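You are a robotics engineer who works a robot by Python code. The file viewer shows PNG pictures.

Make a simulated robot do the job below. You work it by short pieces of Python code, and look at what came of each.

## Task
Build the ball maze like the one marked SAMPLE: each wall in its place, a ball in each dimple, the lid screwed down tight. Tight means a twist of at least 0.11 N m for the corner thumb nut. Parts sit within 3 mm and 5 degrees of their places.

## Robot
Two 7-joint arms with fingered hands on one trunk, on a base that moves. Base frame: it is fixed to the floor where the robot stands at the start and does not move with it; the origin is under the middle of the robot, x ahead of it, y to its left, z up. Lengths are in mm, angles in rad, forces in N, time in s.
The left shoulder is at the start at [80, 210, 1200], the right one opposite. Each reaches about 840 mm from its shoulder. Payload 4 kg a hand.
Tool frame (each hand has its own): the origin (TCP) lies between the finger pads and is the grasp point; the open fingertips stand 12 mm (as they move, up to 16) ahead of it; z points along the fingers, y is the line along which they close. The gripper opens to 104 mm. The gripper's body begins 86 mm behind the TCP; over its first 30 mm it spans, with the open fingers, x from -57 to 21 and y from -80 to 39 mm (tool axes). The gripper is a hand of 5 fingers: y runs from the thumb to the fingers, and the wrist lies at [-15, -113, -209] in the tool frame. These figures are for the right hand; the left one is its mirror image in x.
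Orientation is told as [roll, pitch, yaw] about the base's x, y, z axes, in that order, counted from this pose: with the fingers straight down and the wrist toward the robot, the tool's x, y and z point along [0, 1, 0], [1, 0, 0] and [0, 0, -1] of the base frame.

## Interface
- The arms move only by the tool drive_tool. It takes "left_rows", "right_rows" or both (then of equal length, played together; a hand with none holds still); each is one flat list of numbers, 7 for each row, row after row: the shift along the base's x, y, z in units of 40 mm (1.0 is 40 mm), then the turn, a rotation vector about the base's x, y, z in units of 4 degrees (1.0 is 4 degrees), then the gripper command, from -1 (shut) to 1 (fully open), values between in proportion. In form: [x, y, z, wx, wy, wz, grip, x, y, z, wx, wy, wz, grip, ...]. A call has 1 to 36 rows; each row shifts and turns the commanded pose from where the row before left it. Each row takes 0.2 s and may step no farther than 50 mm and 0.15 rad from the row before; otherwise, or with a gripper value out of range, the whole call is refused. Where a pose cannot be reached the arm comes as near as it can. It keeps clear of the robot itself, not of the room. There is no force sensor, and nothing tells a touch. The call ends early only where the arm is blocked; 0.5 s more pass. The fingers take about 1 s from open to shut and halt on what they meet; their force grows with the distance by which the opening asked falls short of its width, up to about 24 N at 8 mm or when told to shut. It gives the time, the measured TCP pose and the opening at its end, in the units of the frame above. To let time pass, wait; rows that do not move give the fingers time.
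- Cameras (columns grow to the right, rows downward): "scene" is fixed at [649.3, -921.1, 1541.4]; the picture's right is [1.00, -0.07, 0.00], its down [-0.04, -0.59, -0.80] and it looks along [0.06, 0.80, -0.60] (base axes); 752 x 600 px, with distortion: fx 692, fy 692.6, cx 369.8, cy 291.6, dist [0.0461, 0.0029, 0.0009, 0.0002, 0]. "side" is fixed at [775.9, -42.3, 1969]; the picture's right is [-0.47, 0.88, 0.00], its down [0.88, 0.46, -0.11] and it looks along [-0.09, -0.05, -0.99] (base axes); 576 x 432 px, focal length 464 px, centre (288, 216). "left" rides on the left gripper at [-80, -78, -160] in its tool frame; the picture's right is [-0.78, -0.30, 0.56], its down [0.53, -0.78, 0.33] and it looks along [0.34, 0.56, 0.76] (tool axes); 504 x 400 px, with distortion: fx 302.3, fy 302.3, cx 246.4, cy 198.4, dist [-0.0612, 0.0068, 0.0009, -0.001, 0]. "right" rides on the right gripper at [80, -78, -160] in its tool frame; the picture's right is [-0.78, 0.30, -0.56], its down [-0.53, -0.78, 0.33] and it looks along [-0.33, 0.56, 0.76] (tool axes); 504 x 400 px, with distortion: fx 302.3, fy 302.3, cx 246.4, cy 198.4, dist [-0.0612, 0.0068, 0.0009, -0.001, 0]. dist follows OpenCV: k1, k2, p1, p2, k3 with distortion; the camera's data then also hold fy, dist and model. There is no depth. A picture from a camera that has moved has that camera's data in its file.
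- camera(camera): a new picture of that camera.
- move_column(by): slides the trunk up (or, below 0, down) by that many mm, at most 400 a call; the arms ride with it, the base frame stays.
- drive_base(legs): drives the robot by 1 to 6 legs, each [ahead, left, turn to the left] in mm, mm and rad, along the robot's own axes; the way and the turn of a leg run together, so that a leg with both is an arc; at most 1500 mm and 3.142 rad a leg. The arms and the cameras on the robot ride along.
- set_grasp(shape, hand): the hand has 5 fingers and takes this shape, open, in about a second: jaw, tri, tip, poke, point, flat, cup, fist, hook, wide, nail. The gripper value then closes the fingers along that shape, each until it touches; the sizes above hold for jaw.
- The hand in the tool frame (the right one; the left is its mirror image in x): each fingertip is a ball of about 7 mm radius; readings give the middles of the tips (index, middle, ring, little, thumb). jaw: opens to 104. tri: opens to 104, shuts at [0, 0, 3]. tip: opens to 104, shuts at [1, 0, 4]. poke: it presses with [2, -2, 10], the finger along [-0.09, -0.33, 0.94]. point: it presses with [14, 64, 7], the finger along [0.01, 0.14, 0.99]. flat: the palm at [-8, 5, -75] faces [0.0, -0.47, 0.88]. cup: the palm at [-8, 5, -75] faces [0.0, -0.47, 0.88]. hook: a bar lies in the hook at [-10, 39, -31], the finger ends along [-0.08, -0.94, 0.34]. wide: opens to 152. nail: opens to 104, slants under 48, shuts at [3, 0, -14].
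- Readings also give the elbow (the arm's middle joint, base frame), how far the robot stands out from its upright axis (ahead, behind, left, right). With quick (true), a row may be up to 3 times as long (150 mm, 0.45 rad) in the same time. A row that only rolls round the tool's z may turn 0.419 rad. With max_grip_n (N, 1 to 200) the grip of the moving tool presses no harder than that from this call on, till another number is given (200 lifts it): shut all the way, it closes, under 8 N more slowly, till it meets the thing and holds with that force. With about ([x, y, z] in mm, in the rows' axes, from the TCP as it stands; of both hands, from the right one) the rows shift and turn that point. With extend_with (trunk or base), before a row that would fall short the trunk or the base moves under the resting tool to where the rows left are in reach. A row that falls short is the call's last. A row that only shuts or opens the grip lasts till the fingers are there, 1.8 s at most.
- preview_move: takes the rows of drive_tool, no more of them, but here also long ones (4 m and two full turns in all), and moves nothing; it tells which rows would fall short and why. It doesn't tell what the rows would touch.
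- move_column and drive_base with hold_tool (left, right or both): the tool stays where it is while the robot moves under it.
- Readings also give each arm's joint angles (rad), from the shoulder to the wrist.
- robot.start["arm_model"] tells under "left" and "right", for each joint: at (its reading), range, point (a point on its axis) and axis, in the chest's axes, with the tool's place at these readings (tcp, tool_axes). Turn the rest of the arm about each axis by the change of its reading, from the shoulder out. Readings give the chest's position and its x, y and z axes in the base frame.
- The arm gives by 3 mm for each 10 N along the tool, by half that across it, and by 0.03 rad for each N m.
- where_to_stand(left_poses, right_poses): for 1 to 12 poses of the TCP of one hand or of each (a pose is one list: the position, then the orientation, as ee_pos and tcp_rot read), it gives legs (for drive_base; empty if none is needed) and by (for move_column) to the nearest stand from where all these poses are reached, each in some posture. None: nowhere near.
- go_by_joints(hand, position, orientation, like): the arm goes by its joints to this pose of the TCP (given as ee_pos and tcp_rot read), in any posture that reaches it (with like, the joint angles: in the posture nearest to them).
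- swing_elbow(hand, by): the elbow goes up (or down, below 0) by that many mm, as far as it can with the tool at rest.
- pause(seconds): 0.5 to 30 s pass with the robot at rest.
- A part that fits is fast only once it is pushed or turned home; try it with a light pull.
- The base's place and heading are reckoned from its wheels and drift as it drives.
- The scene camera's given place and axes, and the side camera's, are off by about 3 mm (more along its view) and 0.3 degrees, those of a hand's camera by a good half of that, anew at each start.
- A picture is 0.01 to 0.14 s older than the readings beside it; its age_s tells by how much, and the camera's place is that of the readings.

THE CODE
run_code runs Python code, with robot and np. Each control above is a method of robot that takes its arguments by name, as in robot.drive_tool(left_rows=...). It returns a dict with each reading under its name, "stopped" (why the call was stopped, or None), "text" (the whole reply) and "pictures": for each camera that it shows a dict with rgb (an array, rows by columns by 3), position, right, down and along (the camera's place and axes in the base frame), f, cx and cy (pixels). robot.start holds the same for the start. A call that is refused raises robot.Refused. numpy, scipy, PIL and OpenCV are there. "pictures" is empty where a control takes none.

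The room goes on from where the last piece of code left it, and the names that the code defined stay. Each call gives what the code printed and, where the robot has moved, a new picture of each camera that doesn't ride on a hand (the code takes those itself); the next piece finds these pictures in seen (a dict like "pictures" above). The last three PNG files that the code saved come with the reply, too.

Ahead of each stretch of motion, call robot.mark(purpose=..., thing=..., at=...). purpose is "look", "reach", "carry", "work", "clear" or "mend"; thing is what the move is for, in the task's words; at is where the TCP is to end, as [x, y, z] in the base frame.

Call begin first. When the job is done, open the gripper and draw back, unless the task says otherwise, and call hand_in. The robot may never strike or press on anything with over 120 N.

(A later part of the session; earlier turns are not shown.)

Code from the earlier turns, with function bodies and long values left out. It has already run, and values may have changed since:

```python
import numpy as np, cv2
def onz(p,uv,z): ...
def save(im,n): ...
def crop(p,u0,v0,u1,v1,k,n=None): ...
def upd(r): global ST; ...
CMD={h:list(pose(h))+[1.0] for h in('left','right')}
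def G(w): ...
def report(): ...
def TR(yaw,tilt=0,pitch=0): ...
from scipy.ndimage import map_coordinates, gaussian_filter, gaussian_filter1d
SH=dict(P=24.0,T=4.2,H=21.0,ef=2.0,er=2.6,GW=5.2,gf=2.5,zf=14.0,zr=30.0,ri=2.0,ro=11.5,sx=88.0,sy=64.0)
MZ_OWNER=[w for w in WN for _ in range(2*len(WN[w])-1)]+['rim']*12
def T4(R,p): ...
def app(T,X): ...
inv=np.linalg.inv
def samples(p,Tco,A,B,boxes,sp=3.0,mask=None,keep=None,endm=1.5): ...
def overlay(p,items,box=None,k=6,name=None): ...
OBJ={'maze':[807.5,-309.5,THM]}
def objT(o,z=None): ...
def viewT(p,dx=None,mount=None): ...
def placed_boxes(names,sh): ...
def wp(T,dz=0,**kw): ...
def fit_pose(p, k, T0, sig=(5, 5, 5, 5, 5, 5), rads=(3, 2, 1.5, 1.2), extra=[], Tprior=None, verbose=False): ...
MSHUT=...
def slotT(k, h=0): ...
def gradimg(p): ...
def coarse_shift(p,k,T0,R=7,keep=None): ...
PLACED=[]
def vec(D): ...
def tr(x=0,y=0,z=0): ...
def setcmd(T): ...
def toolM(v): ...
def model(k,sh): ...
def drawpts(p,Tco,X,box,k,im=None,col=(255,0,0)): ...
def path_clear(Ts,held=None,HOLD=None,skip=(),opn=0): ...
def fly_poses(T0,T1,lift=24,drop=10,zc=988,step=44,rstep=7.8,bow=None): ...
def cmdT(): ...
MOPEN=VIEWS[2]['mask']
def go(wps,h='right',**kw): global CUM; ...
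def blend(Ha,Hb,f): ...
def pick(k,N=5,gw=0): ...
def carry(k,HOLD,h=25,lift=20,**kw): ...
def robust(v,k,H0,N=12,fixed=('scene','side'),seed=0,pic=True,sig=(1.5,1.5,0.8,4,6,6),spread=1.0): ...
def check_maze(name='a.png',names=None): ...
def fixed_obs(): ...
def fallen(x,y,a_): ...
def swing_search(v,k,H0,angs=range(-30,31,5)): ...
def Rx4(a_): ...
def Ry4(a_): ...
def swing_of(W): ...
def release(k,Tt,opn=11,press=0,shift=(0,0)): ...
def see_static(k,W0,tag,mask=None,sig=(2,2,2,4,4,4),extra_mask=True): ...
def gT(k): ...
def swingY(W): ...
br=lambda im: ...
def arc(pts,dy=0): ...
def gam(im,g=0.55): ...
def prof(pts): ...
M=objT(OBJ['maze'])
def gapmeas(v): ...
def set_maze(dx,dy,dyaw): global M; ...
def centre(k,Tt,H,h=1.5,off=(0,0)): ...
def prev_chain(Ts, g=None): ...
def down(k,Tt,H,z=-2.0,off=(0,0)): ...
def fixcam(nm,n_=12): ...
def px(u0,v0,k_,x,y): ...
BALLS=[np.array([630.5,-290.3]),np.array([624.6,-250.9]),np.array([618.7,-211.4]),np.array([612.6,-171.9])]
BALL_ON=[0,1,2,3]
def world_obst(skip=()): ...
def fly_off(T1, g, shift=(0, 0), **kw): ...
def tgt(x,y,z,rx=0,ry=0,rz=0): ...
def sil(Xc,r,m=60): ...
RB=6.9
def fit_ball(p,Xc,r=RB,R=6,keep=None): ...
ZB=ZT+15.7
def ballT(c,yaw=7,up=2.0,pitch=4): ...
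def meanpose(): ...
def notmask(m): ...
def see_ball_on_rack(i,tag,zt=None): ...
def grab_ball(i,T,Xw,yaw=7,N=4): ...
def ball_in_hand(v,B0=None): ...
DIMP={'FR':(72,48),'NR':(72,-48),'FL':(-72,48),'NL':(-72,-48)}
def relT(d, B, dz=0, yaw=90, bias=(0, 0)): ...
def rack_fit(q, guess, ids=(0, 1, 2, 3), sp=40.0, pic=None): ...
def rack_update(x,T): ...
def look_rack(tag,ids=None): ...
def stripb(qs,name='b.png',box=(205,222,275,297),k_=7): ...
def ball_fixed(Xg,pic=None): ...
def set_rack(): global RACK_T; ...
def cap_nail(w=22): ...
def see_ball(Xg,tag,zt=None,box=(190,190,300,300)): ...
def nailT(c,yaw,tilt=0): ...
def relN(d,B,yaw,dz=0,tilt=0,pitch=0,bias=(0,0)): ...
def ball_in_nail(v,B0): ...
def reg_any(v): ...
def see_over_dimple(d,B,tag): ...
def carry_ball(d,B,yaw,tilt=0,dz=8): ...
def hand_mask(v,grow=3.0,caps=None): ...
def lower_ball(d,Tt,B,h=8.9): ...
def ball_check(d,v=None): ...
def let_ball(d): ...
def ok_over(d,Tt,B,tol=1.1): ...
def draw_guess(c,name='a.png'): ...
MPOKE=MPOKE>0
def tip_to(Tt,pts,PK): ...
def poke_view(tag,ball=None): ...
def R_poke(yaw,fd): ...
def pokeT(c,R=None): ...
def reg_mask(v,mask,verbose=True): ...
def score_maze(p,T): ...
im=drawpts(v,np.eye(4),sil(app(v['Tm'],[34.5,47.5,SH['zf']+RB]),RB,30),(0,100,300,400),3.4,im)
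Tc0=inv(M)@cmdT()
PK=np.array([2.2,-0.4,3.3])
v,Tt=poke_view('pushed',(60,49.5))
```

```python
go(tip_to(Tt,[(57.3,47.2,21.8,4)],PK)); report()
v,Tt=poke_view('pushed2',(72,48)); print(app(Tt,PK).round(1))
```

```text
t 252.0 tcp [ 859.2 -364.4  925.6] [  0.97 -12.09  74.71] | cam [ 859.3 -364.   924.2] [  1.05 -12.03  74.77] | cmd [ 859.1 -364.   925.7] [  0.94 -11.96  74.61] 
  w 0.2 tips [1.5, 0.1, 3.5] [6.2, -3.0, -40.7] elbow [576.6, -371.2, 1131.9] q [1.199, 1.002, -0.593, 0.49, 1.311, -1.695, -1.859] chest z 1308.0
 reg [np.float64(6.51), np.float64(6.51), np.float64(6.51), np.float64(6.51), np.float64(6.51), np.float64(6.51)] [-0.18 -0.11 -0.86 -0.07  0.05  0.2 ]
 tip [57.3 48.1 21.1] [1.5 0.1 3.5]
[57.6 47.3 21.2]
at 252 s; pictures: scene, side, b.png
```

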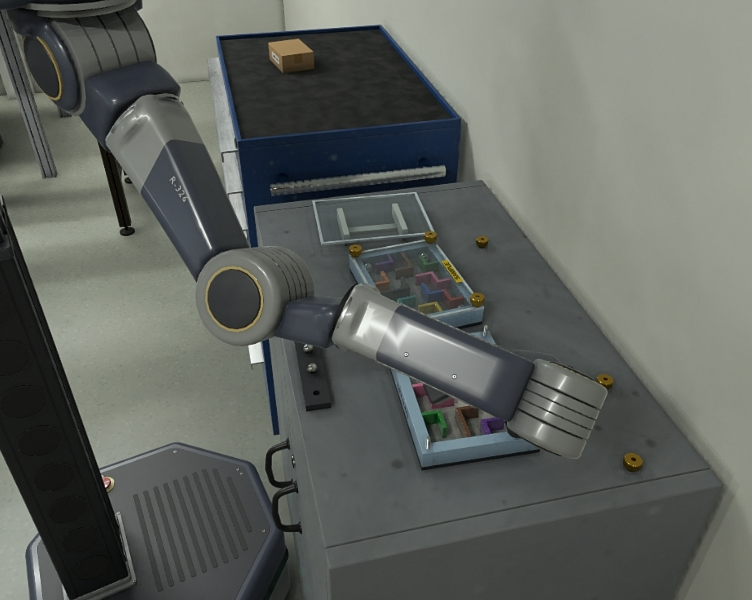

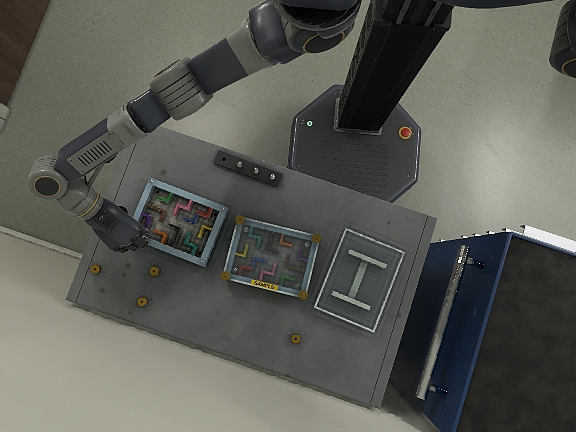

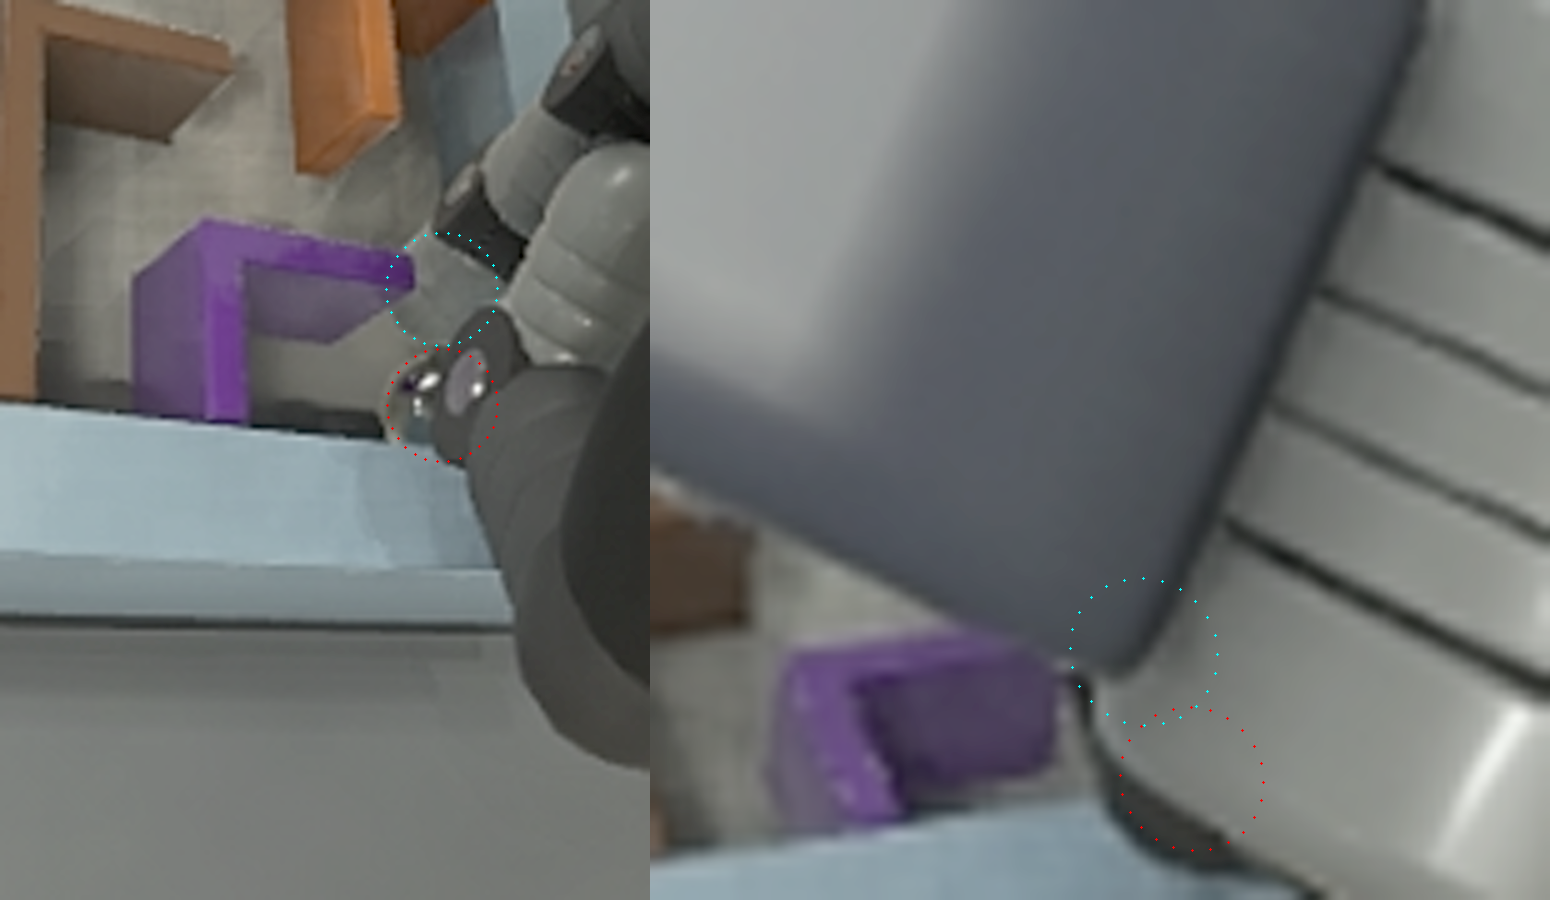

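```python
setcmd(M@Tt); robot.mark(purpose='clear',thing='ball',at=[float(z) for z in (M@tr(-20,-10,50)@Tt)[:3,3]])
Tup=M@T4(TR(150),app(Tt,PK)+[-22,-14,50])
go([wp(M@tr(-2.5,0.3,3)@Tt),wp(M@tr(-4,0.3,20)@Tt),wp(Tup,rstep=8)]); report()
upd(robot.set_grasp(shape='nail',hand='right')); CMD['right'][2]=1.0
i=1; Xb=np.r_[BALLS[i],ZB]
robot.mark(purpose='reach',thing='ball',at=[float(z) for z in nailT(Xb,7)[:3,3]])
def fly_to(T1,g=None,skip=(),N=None,i0=0,minclear=3,**kw):
    Ts=fly_poses(cmdT(),T1,**kw); cl=path_clear(Ts[2 if kw.get('lift',24)>0 else 0:],skip=skip); print('rows',len(Ts),cl)
    if cl[0][0]<minclear: raise RuntimeError('path too close')
    wps=[wp(T_,step=50,rstep=8.55) for T_ in Ts]
    if g is not None:
        for w in wps[i0:]: w['g']=g
    go(wps,**({} if N is None else dict(max_grip_n=N))); report()
fly_to(nailT(Xb+[0,0,17],7),G(22),N=200,lift=0,drop=14,zc=968)
Tt_=None
s=fixcam('side',8); s0=dict(s,dx=np.zeros(6)); im2=crop(s0,120,172,232,272,7).copy()
for dd in DIMP: im2=drawpts(s0,np.eye(4),sil(app(inv(viewT(s0))@M,np.r_[DIMP[dd],SH['zf']+5.6]),RB,20),(120,172,232,272),7,im2)
v,T,Xw,im1=see_ball(Xb,'ball1 hover',zt=cmdT()[2,3]); save(im1,'b.png'); save(gam(im2,.7),'a.png')
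```

```text
t 253.3 tcp [ 841.5 -342.5  971.6] [-0.34 -0.11 66.  ] | cam [ 843.  -342.3  970.8] [-0.23 -0.19 66.06] | cmd [ 840.8 -343.1  971.9] [ 0.    0.   66.38] 
  w 0.2 tips [1.5, 0.1, 3.5] [6.2, -3.0, -40.7] elbow [529.2, -365.7, 1097.5] q [1.332, 0.848, -0.684, 1.098, 1.159, -1.689, -1.377] chest z 1310.1
rows 10 [(7.3, 9, 'idxtip', 'ball1'), (14.9, 9, 'idxtip', 'rack'), (24.8, 9, 'idxtip', 'table'), (28.8, 9, 'idxtip', 'ball2')]
t 257.6 tcp [ 622.6 -252.7  917.2] [-0.17 -0.11  7.05] | cam [ 624.3 -252.9  917.4] [-0.32 -0.16  7.12] | cmd [ 621.3 -251.1  918.9] [0. 0. 7.] 
  w 22.2 tips [1.8, 17.9, -13.8] [2.9, -18.8, -14.6] elbow [349.1, -36.7, 1058.4] q [1.559, -0.501, -0.246, 2.229, 0.454, -1.435, -1.094] chest z 1309.3
 ball ball1 hover [ 621.6 -250.   916.3] in tool [ 2.9 -1.4  1.8]
at 258 s; pictures: scene, side, b.png, a.png
```

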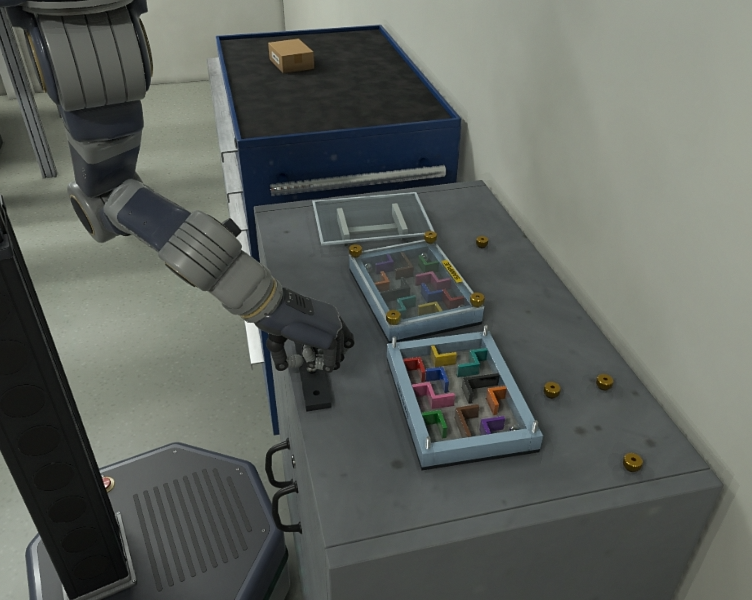

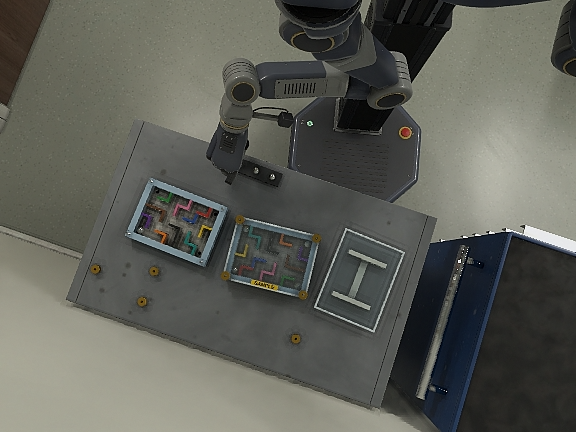

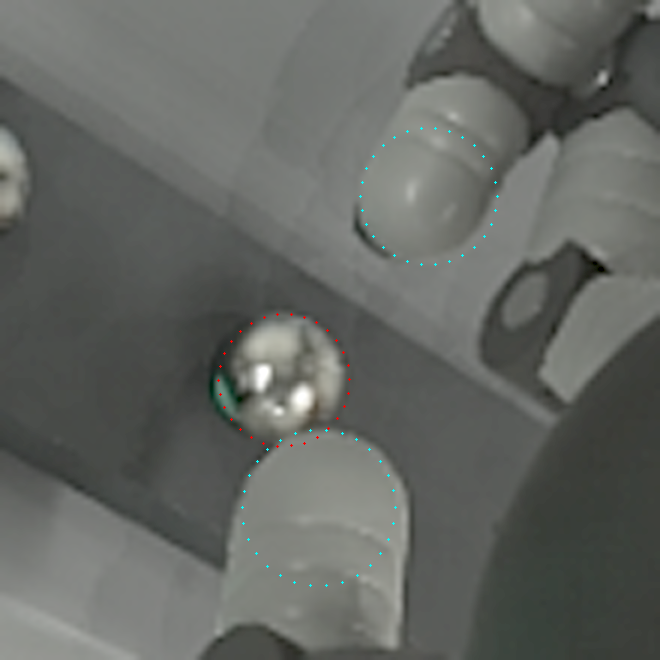

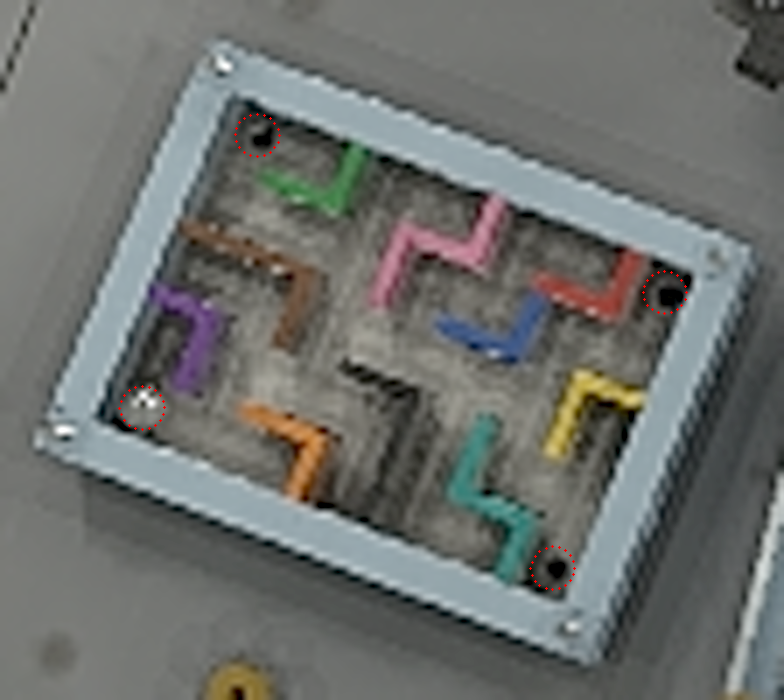

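```python
MIDN=np.array([2.6,-0.3,-14.3])
def take_ball(i,T,Xw,yaw=7):
    setcmd(T); Tg=nailT(np.r_[Xw[:2],ZB+3.0],yaw)
    go([wp(Tg,step=8)]); report()
    v,T,Xw,im1=see_ball(np.r_[Xw[:2],ZB],'ball%d at'%i,zt=Tg[2,3])
    e=app(inv(T),Xw)-MIDN; print(' centring',e.round(2))
    if np.abs(e[:2]).max()>3: save(im1,'b.png'); raise RuntimeError('off')
    setcmd(T)
    go([wp(nailT(np.r_[Xw[:2],ZB+1.2],yaw)),dict(g=G(0))],max_grip_n=5); report()
    v,T,Xw,im2=see_ball(np.r_[Xw[:2],ZB],'ball%d shut'%i)
    robot.mark(purpose='carry',thing='ball',at=[float(z) for z in app(M,[0,0,40])])
    go([wp(cmdT(),6.5,step=7)]); report()
    v,T,Xw,im3=see_ball(np.r_[Xw[:2],ZB+4.5],'ball%d up'%i); B=ball_in_nail(v,MIDN+[0,0,2])
    save(np.hstack([im1,im2,im3]),'b.png'); BALL_ON.remove(i); return T,B
T,B=take_ball(1,T,Xw)
```

```text
t 258.2 tcp [ 621.1 -253.   905.7] [-0.17  0.    7.05] | cam [ 622.3 -253.7  905.4] [-0.25 -0.15  7.03] | cmd [ 622.3 -252.6  905. ] [0. 0. 7.] 
  w 22.2 tips [1.8, 17.9, -13.8] [2.9, -18.8, -14.6] elbow [349.2, -32.4, 1057.3] q [1.553, -0.517, -0.232, 2.197, 0.464, -1.396, -1.124] chest z 1309.3
 ball ball1 at [ 620.1 -249.3  916.3] in tool [  4.2  -1.1 -11.1]
 centring [ 1.59 -0.83  3.23]
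t 259.7 tcp [ 620.4 -251.2  903.6] [0.4  0.46 6.93] | cam [ 621.9 -252.1  904.4] [0.29 0.25 7.  ] | cmd [ 620.7 -251.8  903.2] [0. 0. 7.] 
  w 9.4 tips [3.0, 10.7, -13.4] [2.3, -13.8, -16.4] elbow [350.7, -31.3, 1056.8] q [1.553, -0.511, -0.232, 2.192, 0.461, -1.405, -1.117] chest z 1309.3
 ball ball1 shut [ 618.9 -248.9  916.3] in tool [  3.1  -1.9 -12.3]
t 260.4 tcp [ 620.5 -250.3  910. ] [0.4  0.46 6.93] | cam [ 620.  -252.6  909.6] [0.26 0.43 7.05] | cmd [ 620.7 -251.8  909.7] [0. 0. 7.] 
  w 8.6 tips [3.6, 10.5, -13.0] [2.5, -13.1, -14.9] elbow [348.0, -32.9, 1058.1] q [1.55, -0.51, -0.236, 2.213, 0.456, -1.421, -1.1] chest z 1309.3
 ball ball1 up [ 618.9 -249.2  920.8] in tool [  2.5  -1.1 -11. ]
 ball in hand [  2.96  -1.21 -11.67] tips mid [  3.   -1.3 -14. ] gap 9.3
at 260 s; pictures: scene, side, b.png
```

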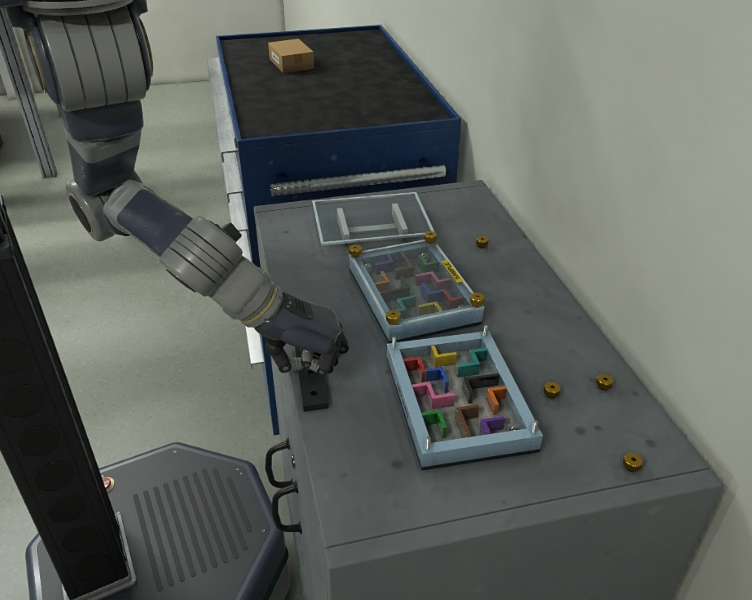

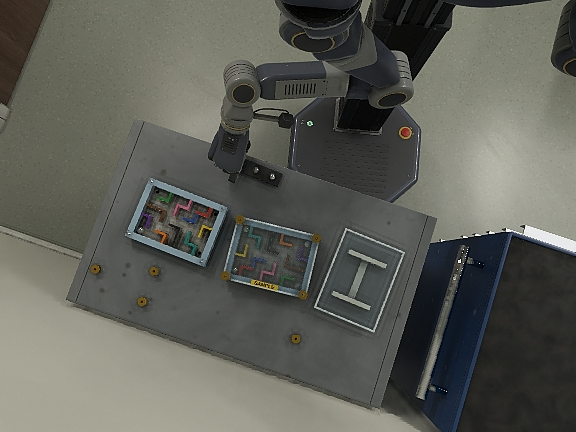

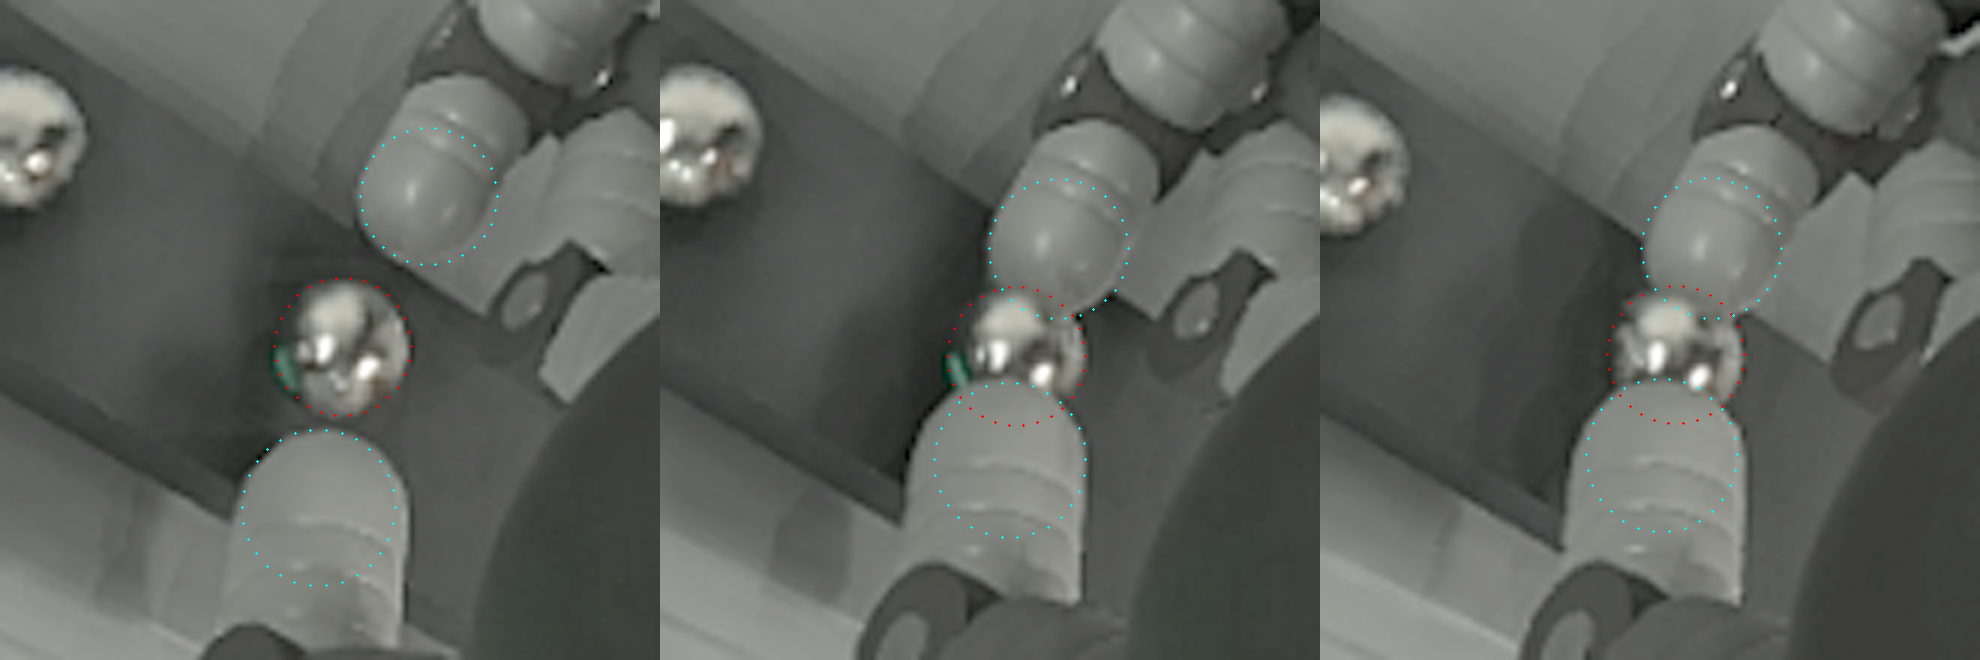

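```python
def reg_any(v): return reg_mask(v,MSHUT|MOPEN|hand_mask(v))
setcmd(T); 
Tt,B=carry_ball('NR',B,72,0)
```

```text
11 [(9.6, 8, 'idxtip', 'rim'), (10.1, 8, 'thumbtip', 'stud'), (12.5, 8, 'idx2', 'brown'), (15.9, 8, 'idxtip', 'green')]
t 263.1 tcp [ 765.3 -390.   933.8] [  0.11   0.11 -11.8 ] | cam [ 766.2 -390.9  932.7] [  0.04   0.05 -11.85] | cmd [ 764.6 -391.5  932.7] [  0.     0.   -11.62] 
  w 8.6 tips [3.6, 10.5, -13.0] [2.5, -13.1, -14.9] elbow [430.1, -225.3, 1014.0] q [1.428, 0.199, -0.391, 1.77, 0.34, -1.36, -0.4] chest z 1309.9
 reg [np.float64(5.39), np.float64(5.39), np.float64(5.39), np.float64(5.39), np.float64(5.39), np.float64(3.82)] [-1.02  0.22 -0.33 -0.1  -0.04  0.14]
 ball in hand [  3.3   -2.12 -10.58] tips mid [  3.   -1.3 -14. ] gap 9.3
 ball - dimple [-0.11  0.4  25.49] tips mid over rim 17.1 [(9.6, 'idxtip', 'rim'), (9.7, 'thumbtip', 'rim')]
at 263 s; pictures: scene, side, b.png
```

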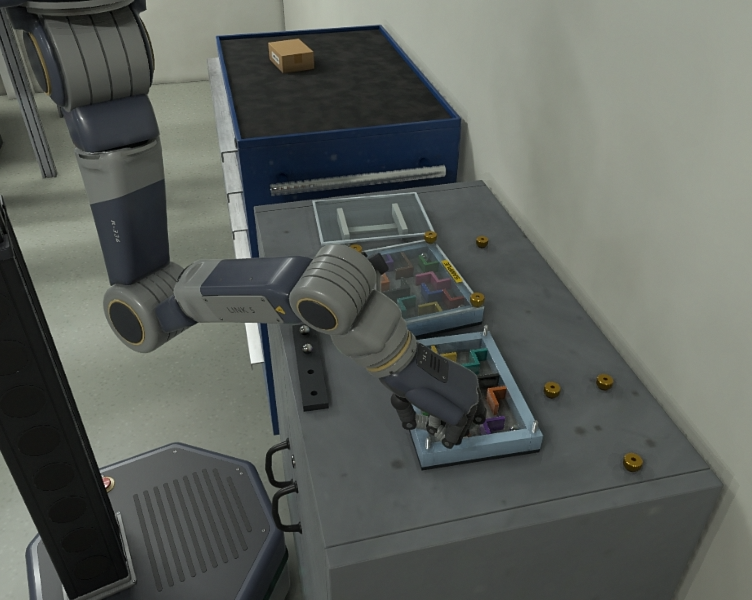

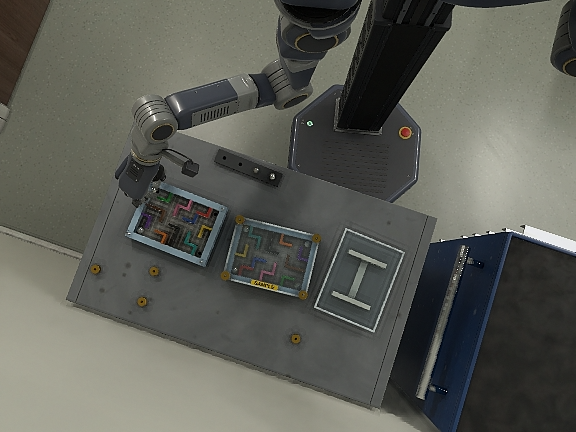

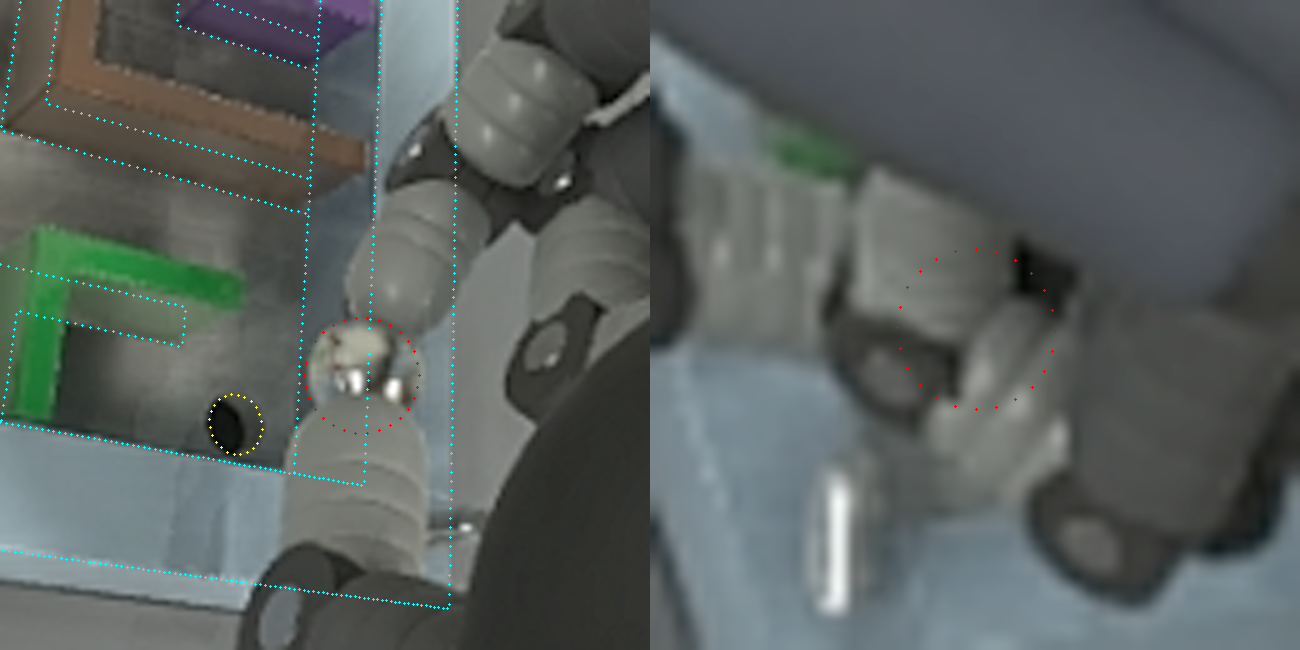

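```python
def lower_ball(d,Tt,B,h=8.7):
    Br=np.array([(B[0]+2.8)/2,-0.6,-10.5]); setcmd(M@Tt); c=app(Tt,Br); bias=0.2*np.sign(DIMP[d]); dv=np.r_[np.array(DIMP[d])+bias-c[:2],SH['zr']+h-app(Tt,MIDN)[2]]
    go([wp(M@tr(*dv)@Tt,step=4.5)]); report()
    Tt,B1=see_over_dimple(d,B,'low'); e=app(Tt,Br)[:2]-DIMP[d]; print(' release point off',e.round(2)); return Tt,B1,e
Tt,B,e=lower_ball('NR',Tt,B)
```

```text
t 263.7 tcp [ 762.6 -390.7  924.9] [  0.11   0.   -11.8 ] | cam [ 764.6 -390.6  924.1] [  0.01  -0.03 -11.85] | cmd [ 763.8 -391.7  924.5] [  0.12  -0.03 -11.99] 
  w 8.6 tips [3.6, 10.5, -13.0] [2.5, -13.1, -14.9] elbow [428.5, -222.4, 1009.7] q [1.431, 0.18, -0.387, 1.759, 0.339, -1.333, -0.419] chest z 1309.9
 reg [np.float64(5.27), np.float64(5.27), np.float64(5.27), np.float64(5.27), np.float64(5.27), np.float64(3.83)] [-0.84  0.56 -1.45 -0.11  0.04  0.08]
 ball in hand [  2.8   -2.29 -10.23] tips mid [  3.   -1.3 -14. ] gap 9.3
 ball - dimple [-0.35 -1.76 17.79] tips mid over rim 9.7 [(2.4, 'thumbtip', 'rim'), (2.8, 'idxtip', 'rim')]
 release point off [-0.06 -0.07]
at 264 s; pictures: scene, side, b.png
```

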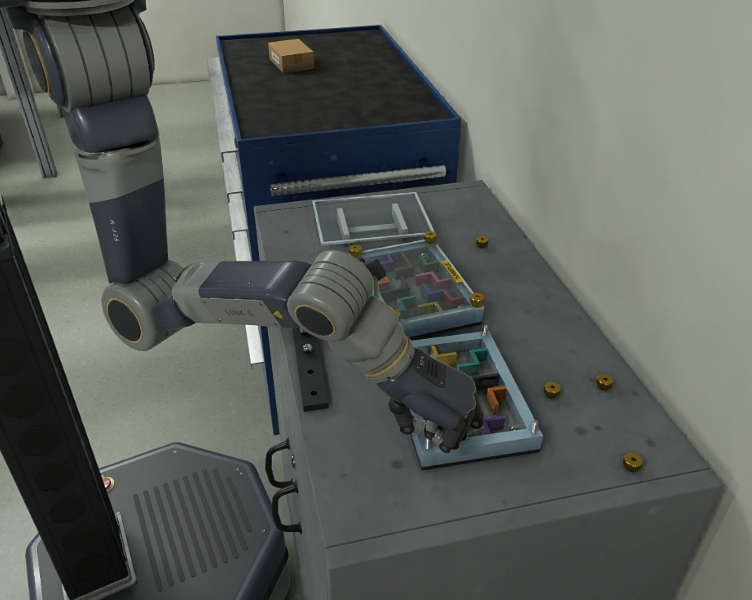

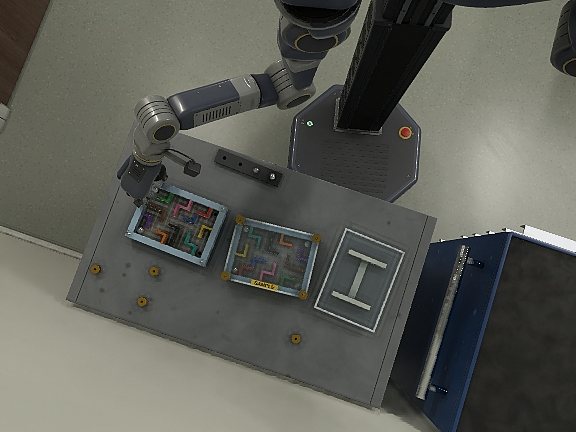

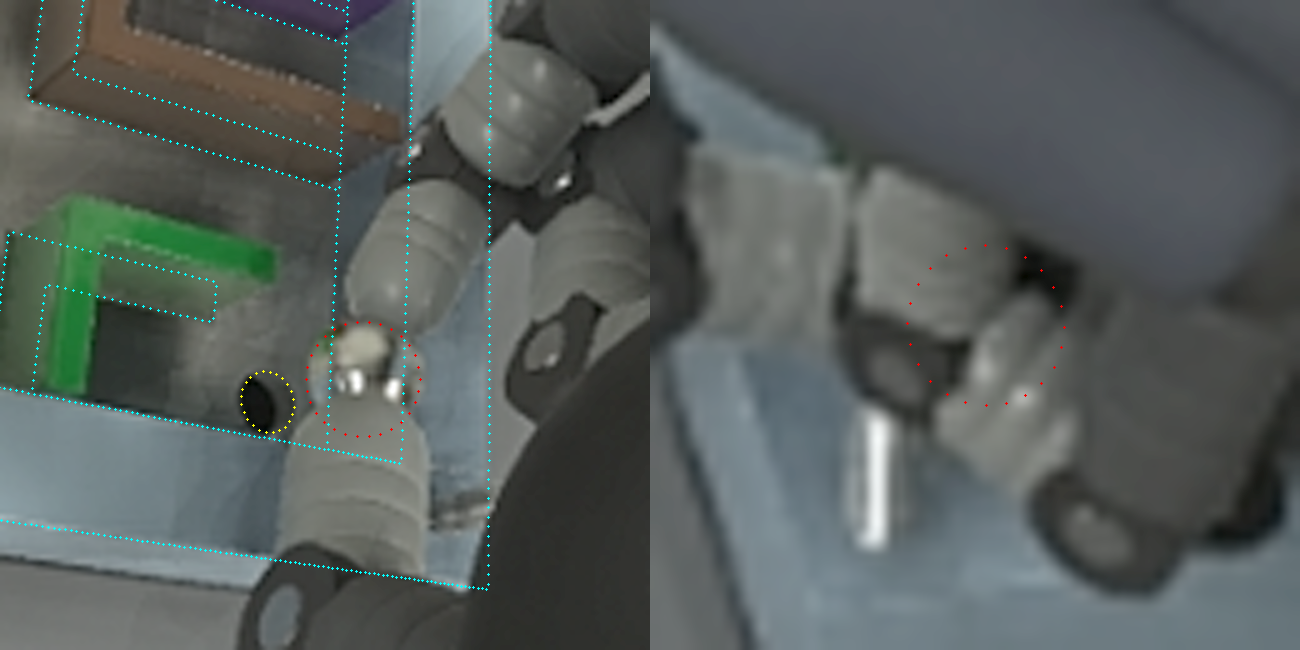

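```python
setcmd(M@Tt); robot.mark(purpose='clear',thing='ball',at=[float(z) for z in cmdT()[:3,3]+[0,0,20]])
go([wp(M@tr(0,0,-1.1)@Tt,g=G(4.5)),dict(g=G(7.7)),dict(g=G(10.9))]); report()
Tt,B=see_over_dimple('NR',B,'eased')
```

```text
t 264.5 tcp [ 763.1 -390.7  922.8] [  0.11   0.   -11.8 ] | cam [ 764.4 -390.9  922.5] [  0.05  -0.09 -11.89] | cmd [ 764.  -391.4  924.4] [  0.01  -0.14 -11.93] 
  w 11.1 tips [3.5, 11.7, -12.9] [2.9, -15.3, -14.9] elbow [428.5, -222.4, 1009.7] q [1.429, 0.178, -0.387, 1.756, 0.337, -1.328, -0.421] chest z 1309.9
 reg [np.float64(5.21), np.float64(5.21), np.float64(5.21), np.float64(5.21), np.float64(5.21), np.float64(4.1)] [-0.77  0.79 -0.35 -0.1  -0.03  0.08]
 ball in hand [ 2.82 -2.36 -9.89] tips mid [  3.2  -1.8 -13.9] gap 12.7
 ball - dimple [-0.16 -2.24 14.61] tips mid over rim 6.9 [(-0.5, 'thumbtip', 'rim'), (0.1, 'idxtip', 'rim')]
at 265 s; pictures: scene, side, b.png
```

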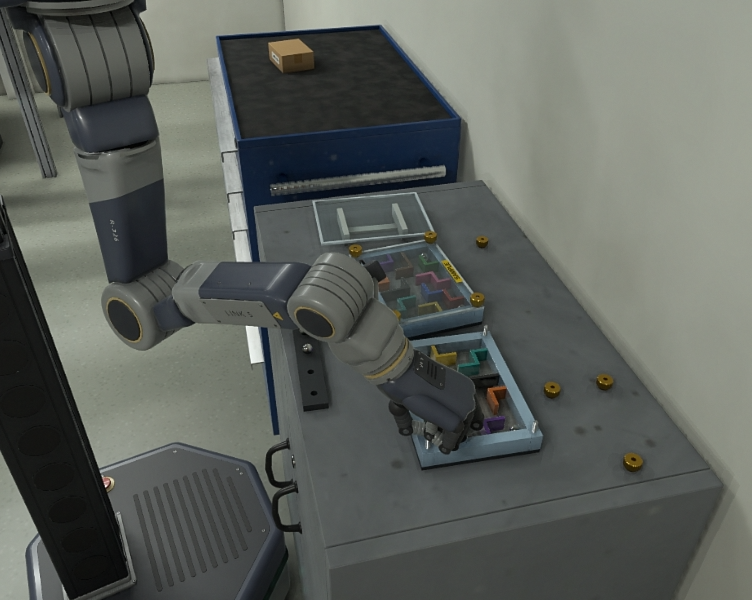

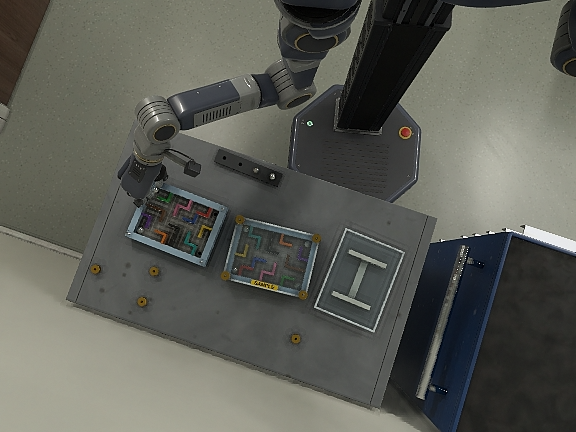

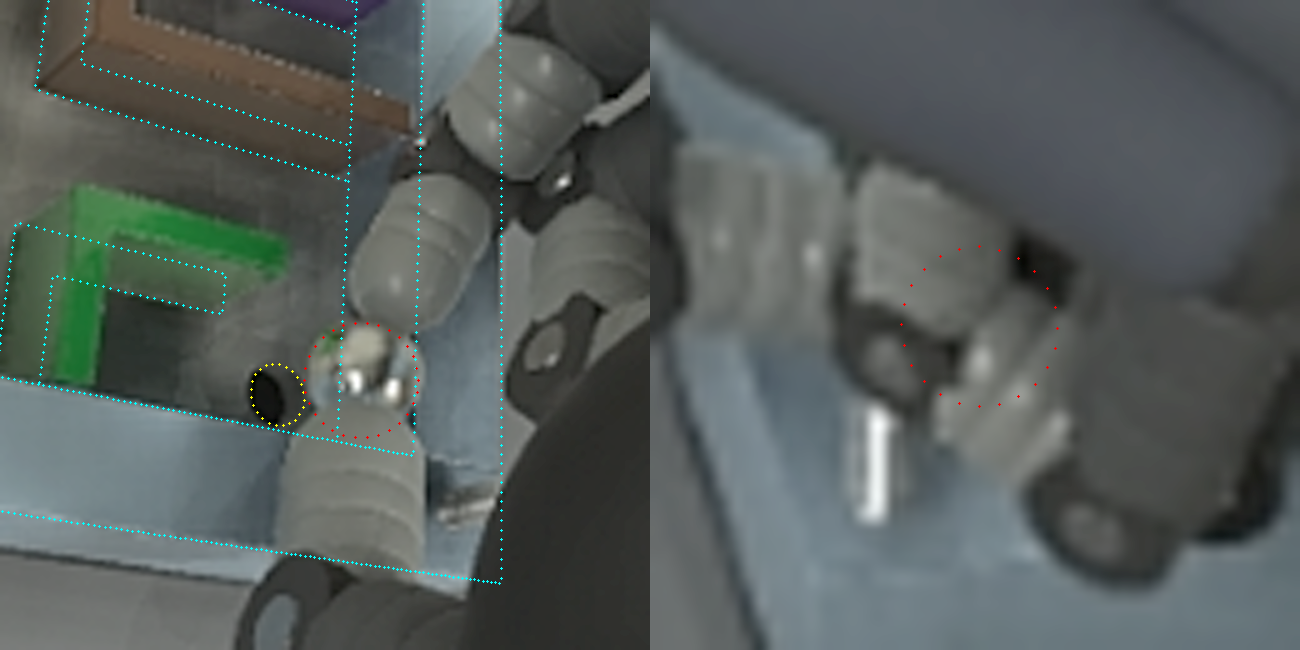

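```python
setcmd(M@Tt)
go([wp(M@tr(0.1,1.3,0.6)@Tt),dict(),dict(g=G(14.1)),dict(),dict(g=G(17.3)),dict(g=G(21))]); report()
Tt=ball_check('NR')
```

```text
t 266.1 tcp [ 764.  -391.2  923.3] [  0.11   0.   -11.8 ] | cam [ 764.  -391.6  923. ] [  0.03  -0.03 -11.9 ] | cmd [ 764.9 -391.6  923.3] [  0.11  -0.17 -11.97] 
  w 22.0 tips [3.3, 18.4, -13.4] [3.0, -19.4, -15.1] elbow [424.9, -220.6, 1010.9] q [1.429, 0.182, -0.387, 1.754, 0.339, -1.328, -0.417] chest z 1309.9
 reg [np.float64(5.33), np.float64(5.33), np.float64(5.33), np.float64(5.33), np.float64(5.33), np.float64(4.91)] [-0.24 -0.77 -0.44 -0.06  0.02  0.07]
at 266 s; pictures: scene, side, a.png
```

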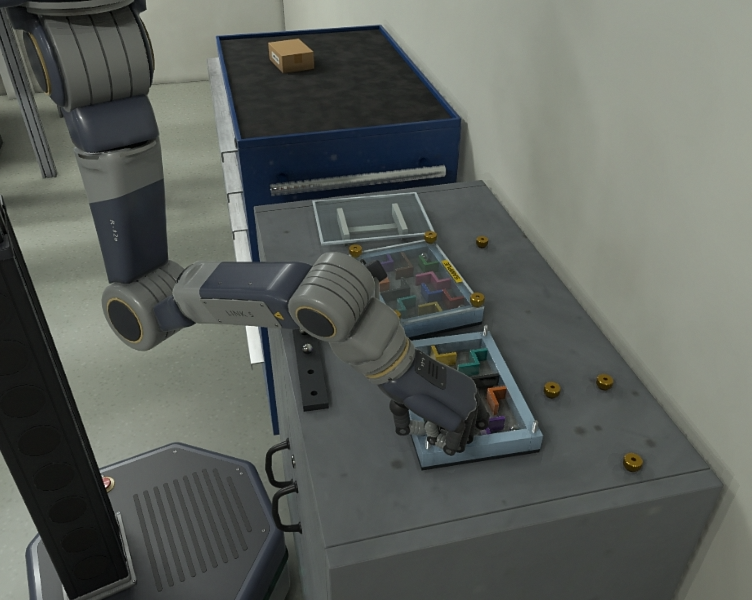

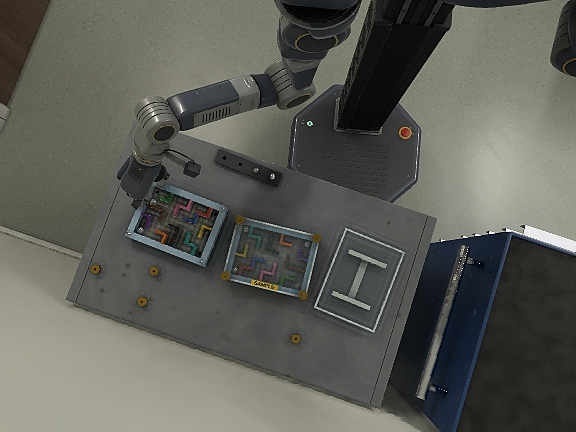

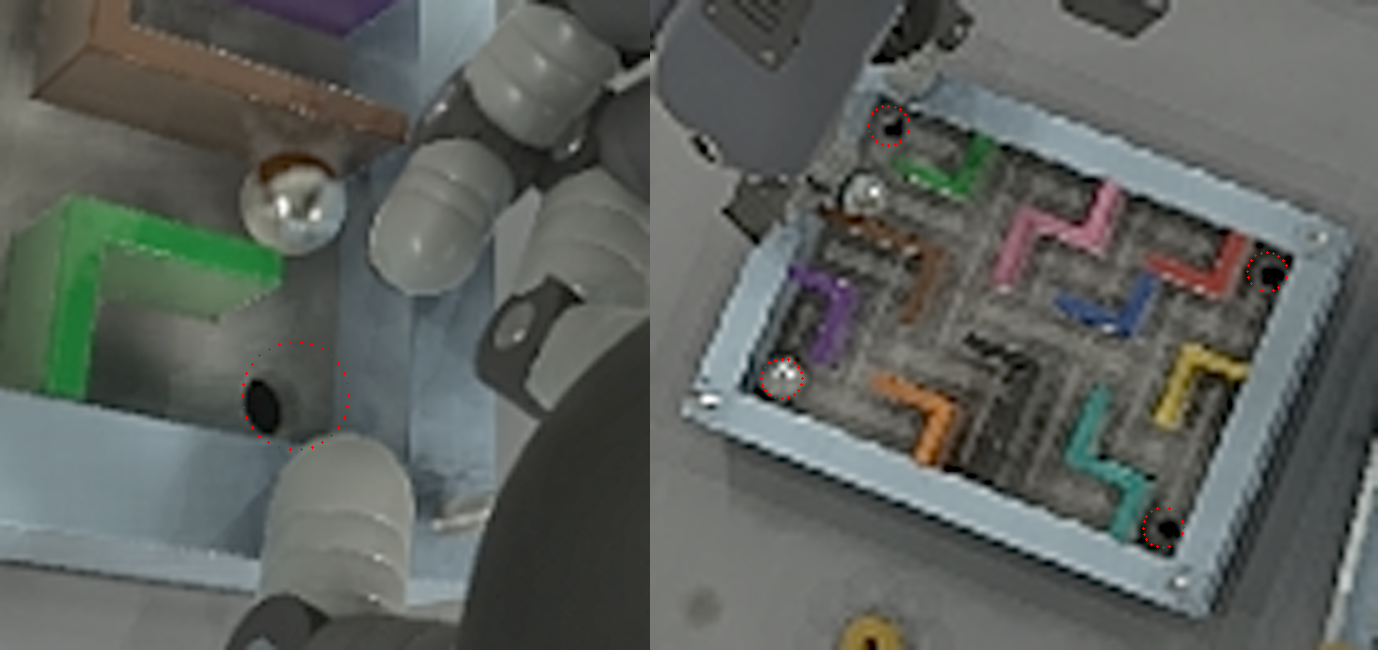

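```python
def goto_ball(i,Tt):
    setcmd(M@Tt); Xb=np.r_[BALLS[i],ZB]
    robot.mark(purpose='reach',thing='ball',at=[float(z) for z in nailT(Xb,7)[:3,3]])
    fly_to(nailT(Xb+[0,0,17],7),lift=22,drop=14,zc=956)
    v,T,Xw,im1=see_ball(Xb,'ball%d hover'%i,zt=cmdT()[2,3]); return T,Xw
s1=fixcam('scene',8)
for i_,u_ in((2,(307,348)),(3,(305,329.5))): print(BALLS[i_],onz(s1,np.array(u_,float),ZB).round(1))
BALLS[2]=BALLS[2]+[-1.3,-0.3]; BALLS[3]=BALLS[3]+[-0.5,-0.3]
T,Xw=goto_ball(2,Tt)
T,B=take_ball(2,T,Xw)
```

```text
[ 616.07846661 -208.48705867] [ 615.  -209.3  916.3]
[ 611.24557008 -168.78009314] [ 612.5 -169.9  916.3]
rows 10 [(7.3, 7, 'thumbtip', 'ball2'), (14.9, 7, 'idxtip', 'rack'), (24.9, 7, 'idxtip', 'table'), (28.3, 7, 'idxtip', 'ball3')]
t 268.5 tcp [ 615.  -209.4  918.5] [-0.11  0.    7.16] | cam [ 614.7 -210.6  918.4] [-0.33 -0.09  7.25] | cmd [ 615.4 -211.3  919. ] [0. 0. 7.] 
  w 22.0 tips [3.3, 18.4, -13.4] [3.0, -19.4, -15.1] elbow [302.0, -20.0, 1089.3] q [1.377, -0.672, -0.229, 2.304, 0.396, -1.274, -1.018] chest z 1310.2
 ball ball2 hover [ 614.4 -208.7  916.3] in tool [ 1.4 -0.3  2.4]
t 269.3 tcp [ 615.4 -210.7  905.3] [ 0.23 -0.06  6.99] | cam [ 615.3 -211.2  905.9] [ 0.16 -0.15  7.13] | cmd [ 615.  -211.2  905. ] [0. 0. 7.] 
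  w 22.0 tips [3.3, 18.4, -13.4] [3.0, -19.4, -15.1] elbow [305.6, -16.7, 1084.9] q [1.393, -0.668, -0.218, 2.251, 0.421, -1.246, -1.054] chest z 1310.6
 ball ball2 at [ 615.1 -209.5  916.3] in tool [  1.6  -0.1 -11. ]
 centring [-1.05  0.21  3.28]
t 270.8 tcp [ 614.2 -211.4  903.6] [ 0.11 -0.11  6.59] | cam [ 615.5 -210.8  902.9] [ 0.12 -0.16  6.63] | cmd [ 615.7 -212.   903.2] [0. 0. 7.] 
  w 9.8 tips [2.1, 11.0, -13.9] [3.4, -13.4, -15.8] elbow [305.6, -16.7, 1084.9] q [1.395, -0.668, -0.218, 2.246, 0.417, -1.236, -1.049] chest z 1310.6
 ball ball2 shut [ 612.3 -208.9  916.3] in tool [  2.5  -2.3 -13.1]
t 271.5 tcp [ 614.1 -212.6  908.4] [ 0.11 -0.    6.59] | cam [ 616.6 -213.1  909. ] [ 0.08 -0.14  6.7 ] | cmd [ 615.7 -212.   909.7] [0. 0. 7.] 
  w 9.3 tips [4.5, 11.0, -13.7] [2.9, -14.1, -14.5] elbow [306.8, -16.4, 1085.8] q [1.393, -0.665, -0.22, 2.265, 0.414, -1.255, -1.037] chest z 1310.5
 ball ball2 up [ 613.4 -210.5  920.8] in tool [  2.6  -1.6 -12.1]
 ball in hand [  2.45  -1.11 -12.18] tips mid [  3.7  -1.5 -14.1] gap 10.8
at 271 s; pictures: scene, side, b.png
```

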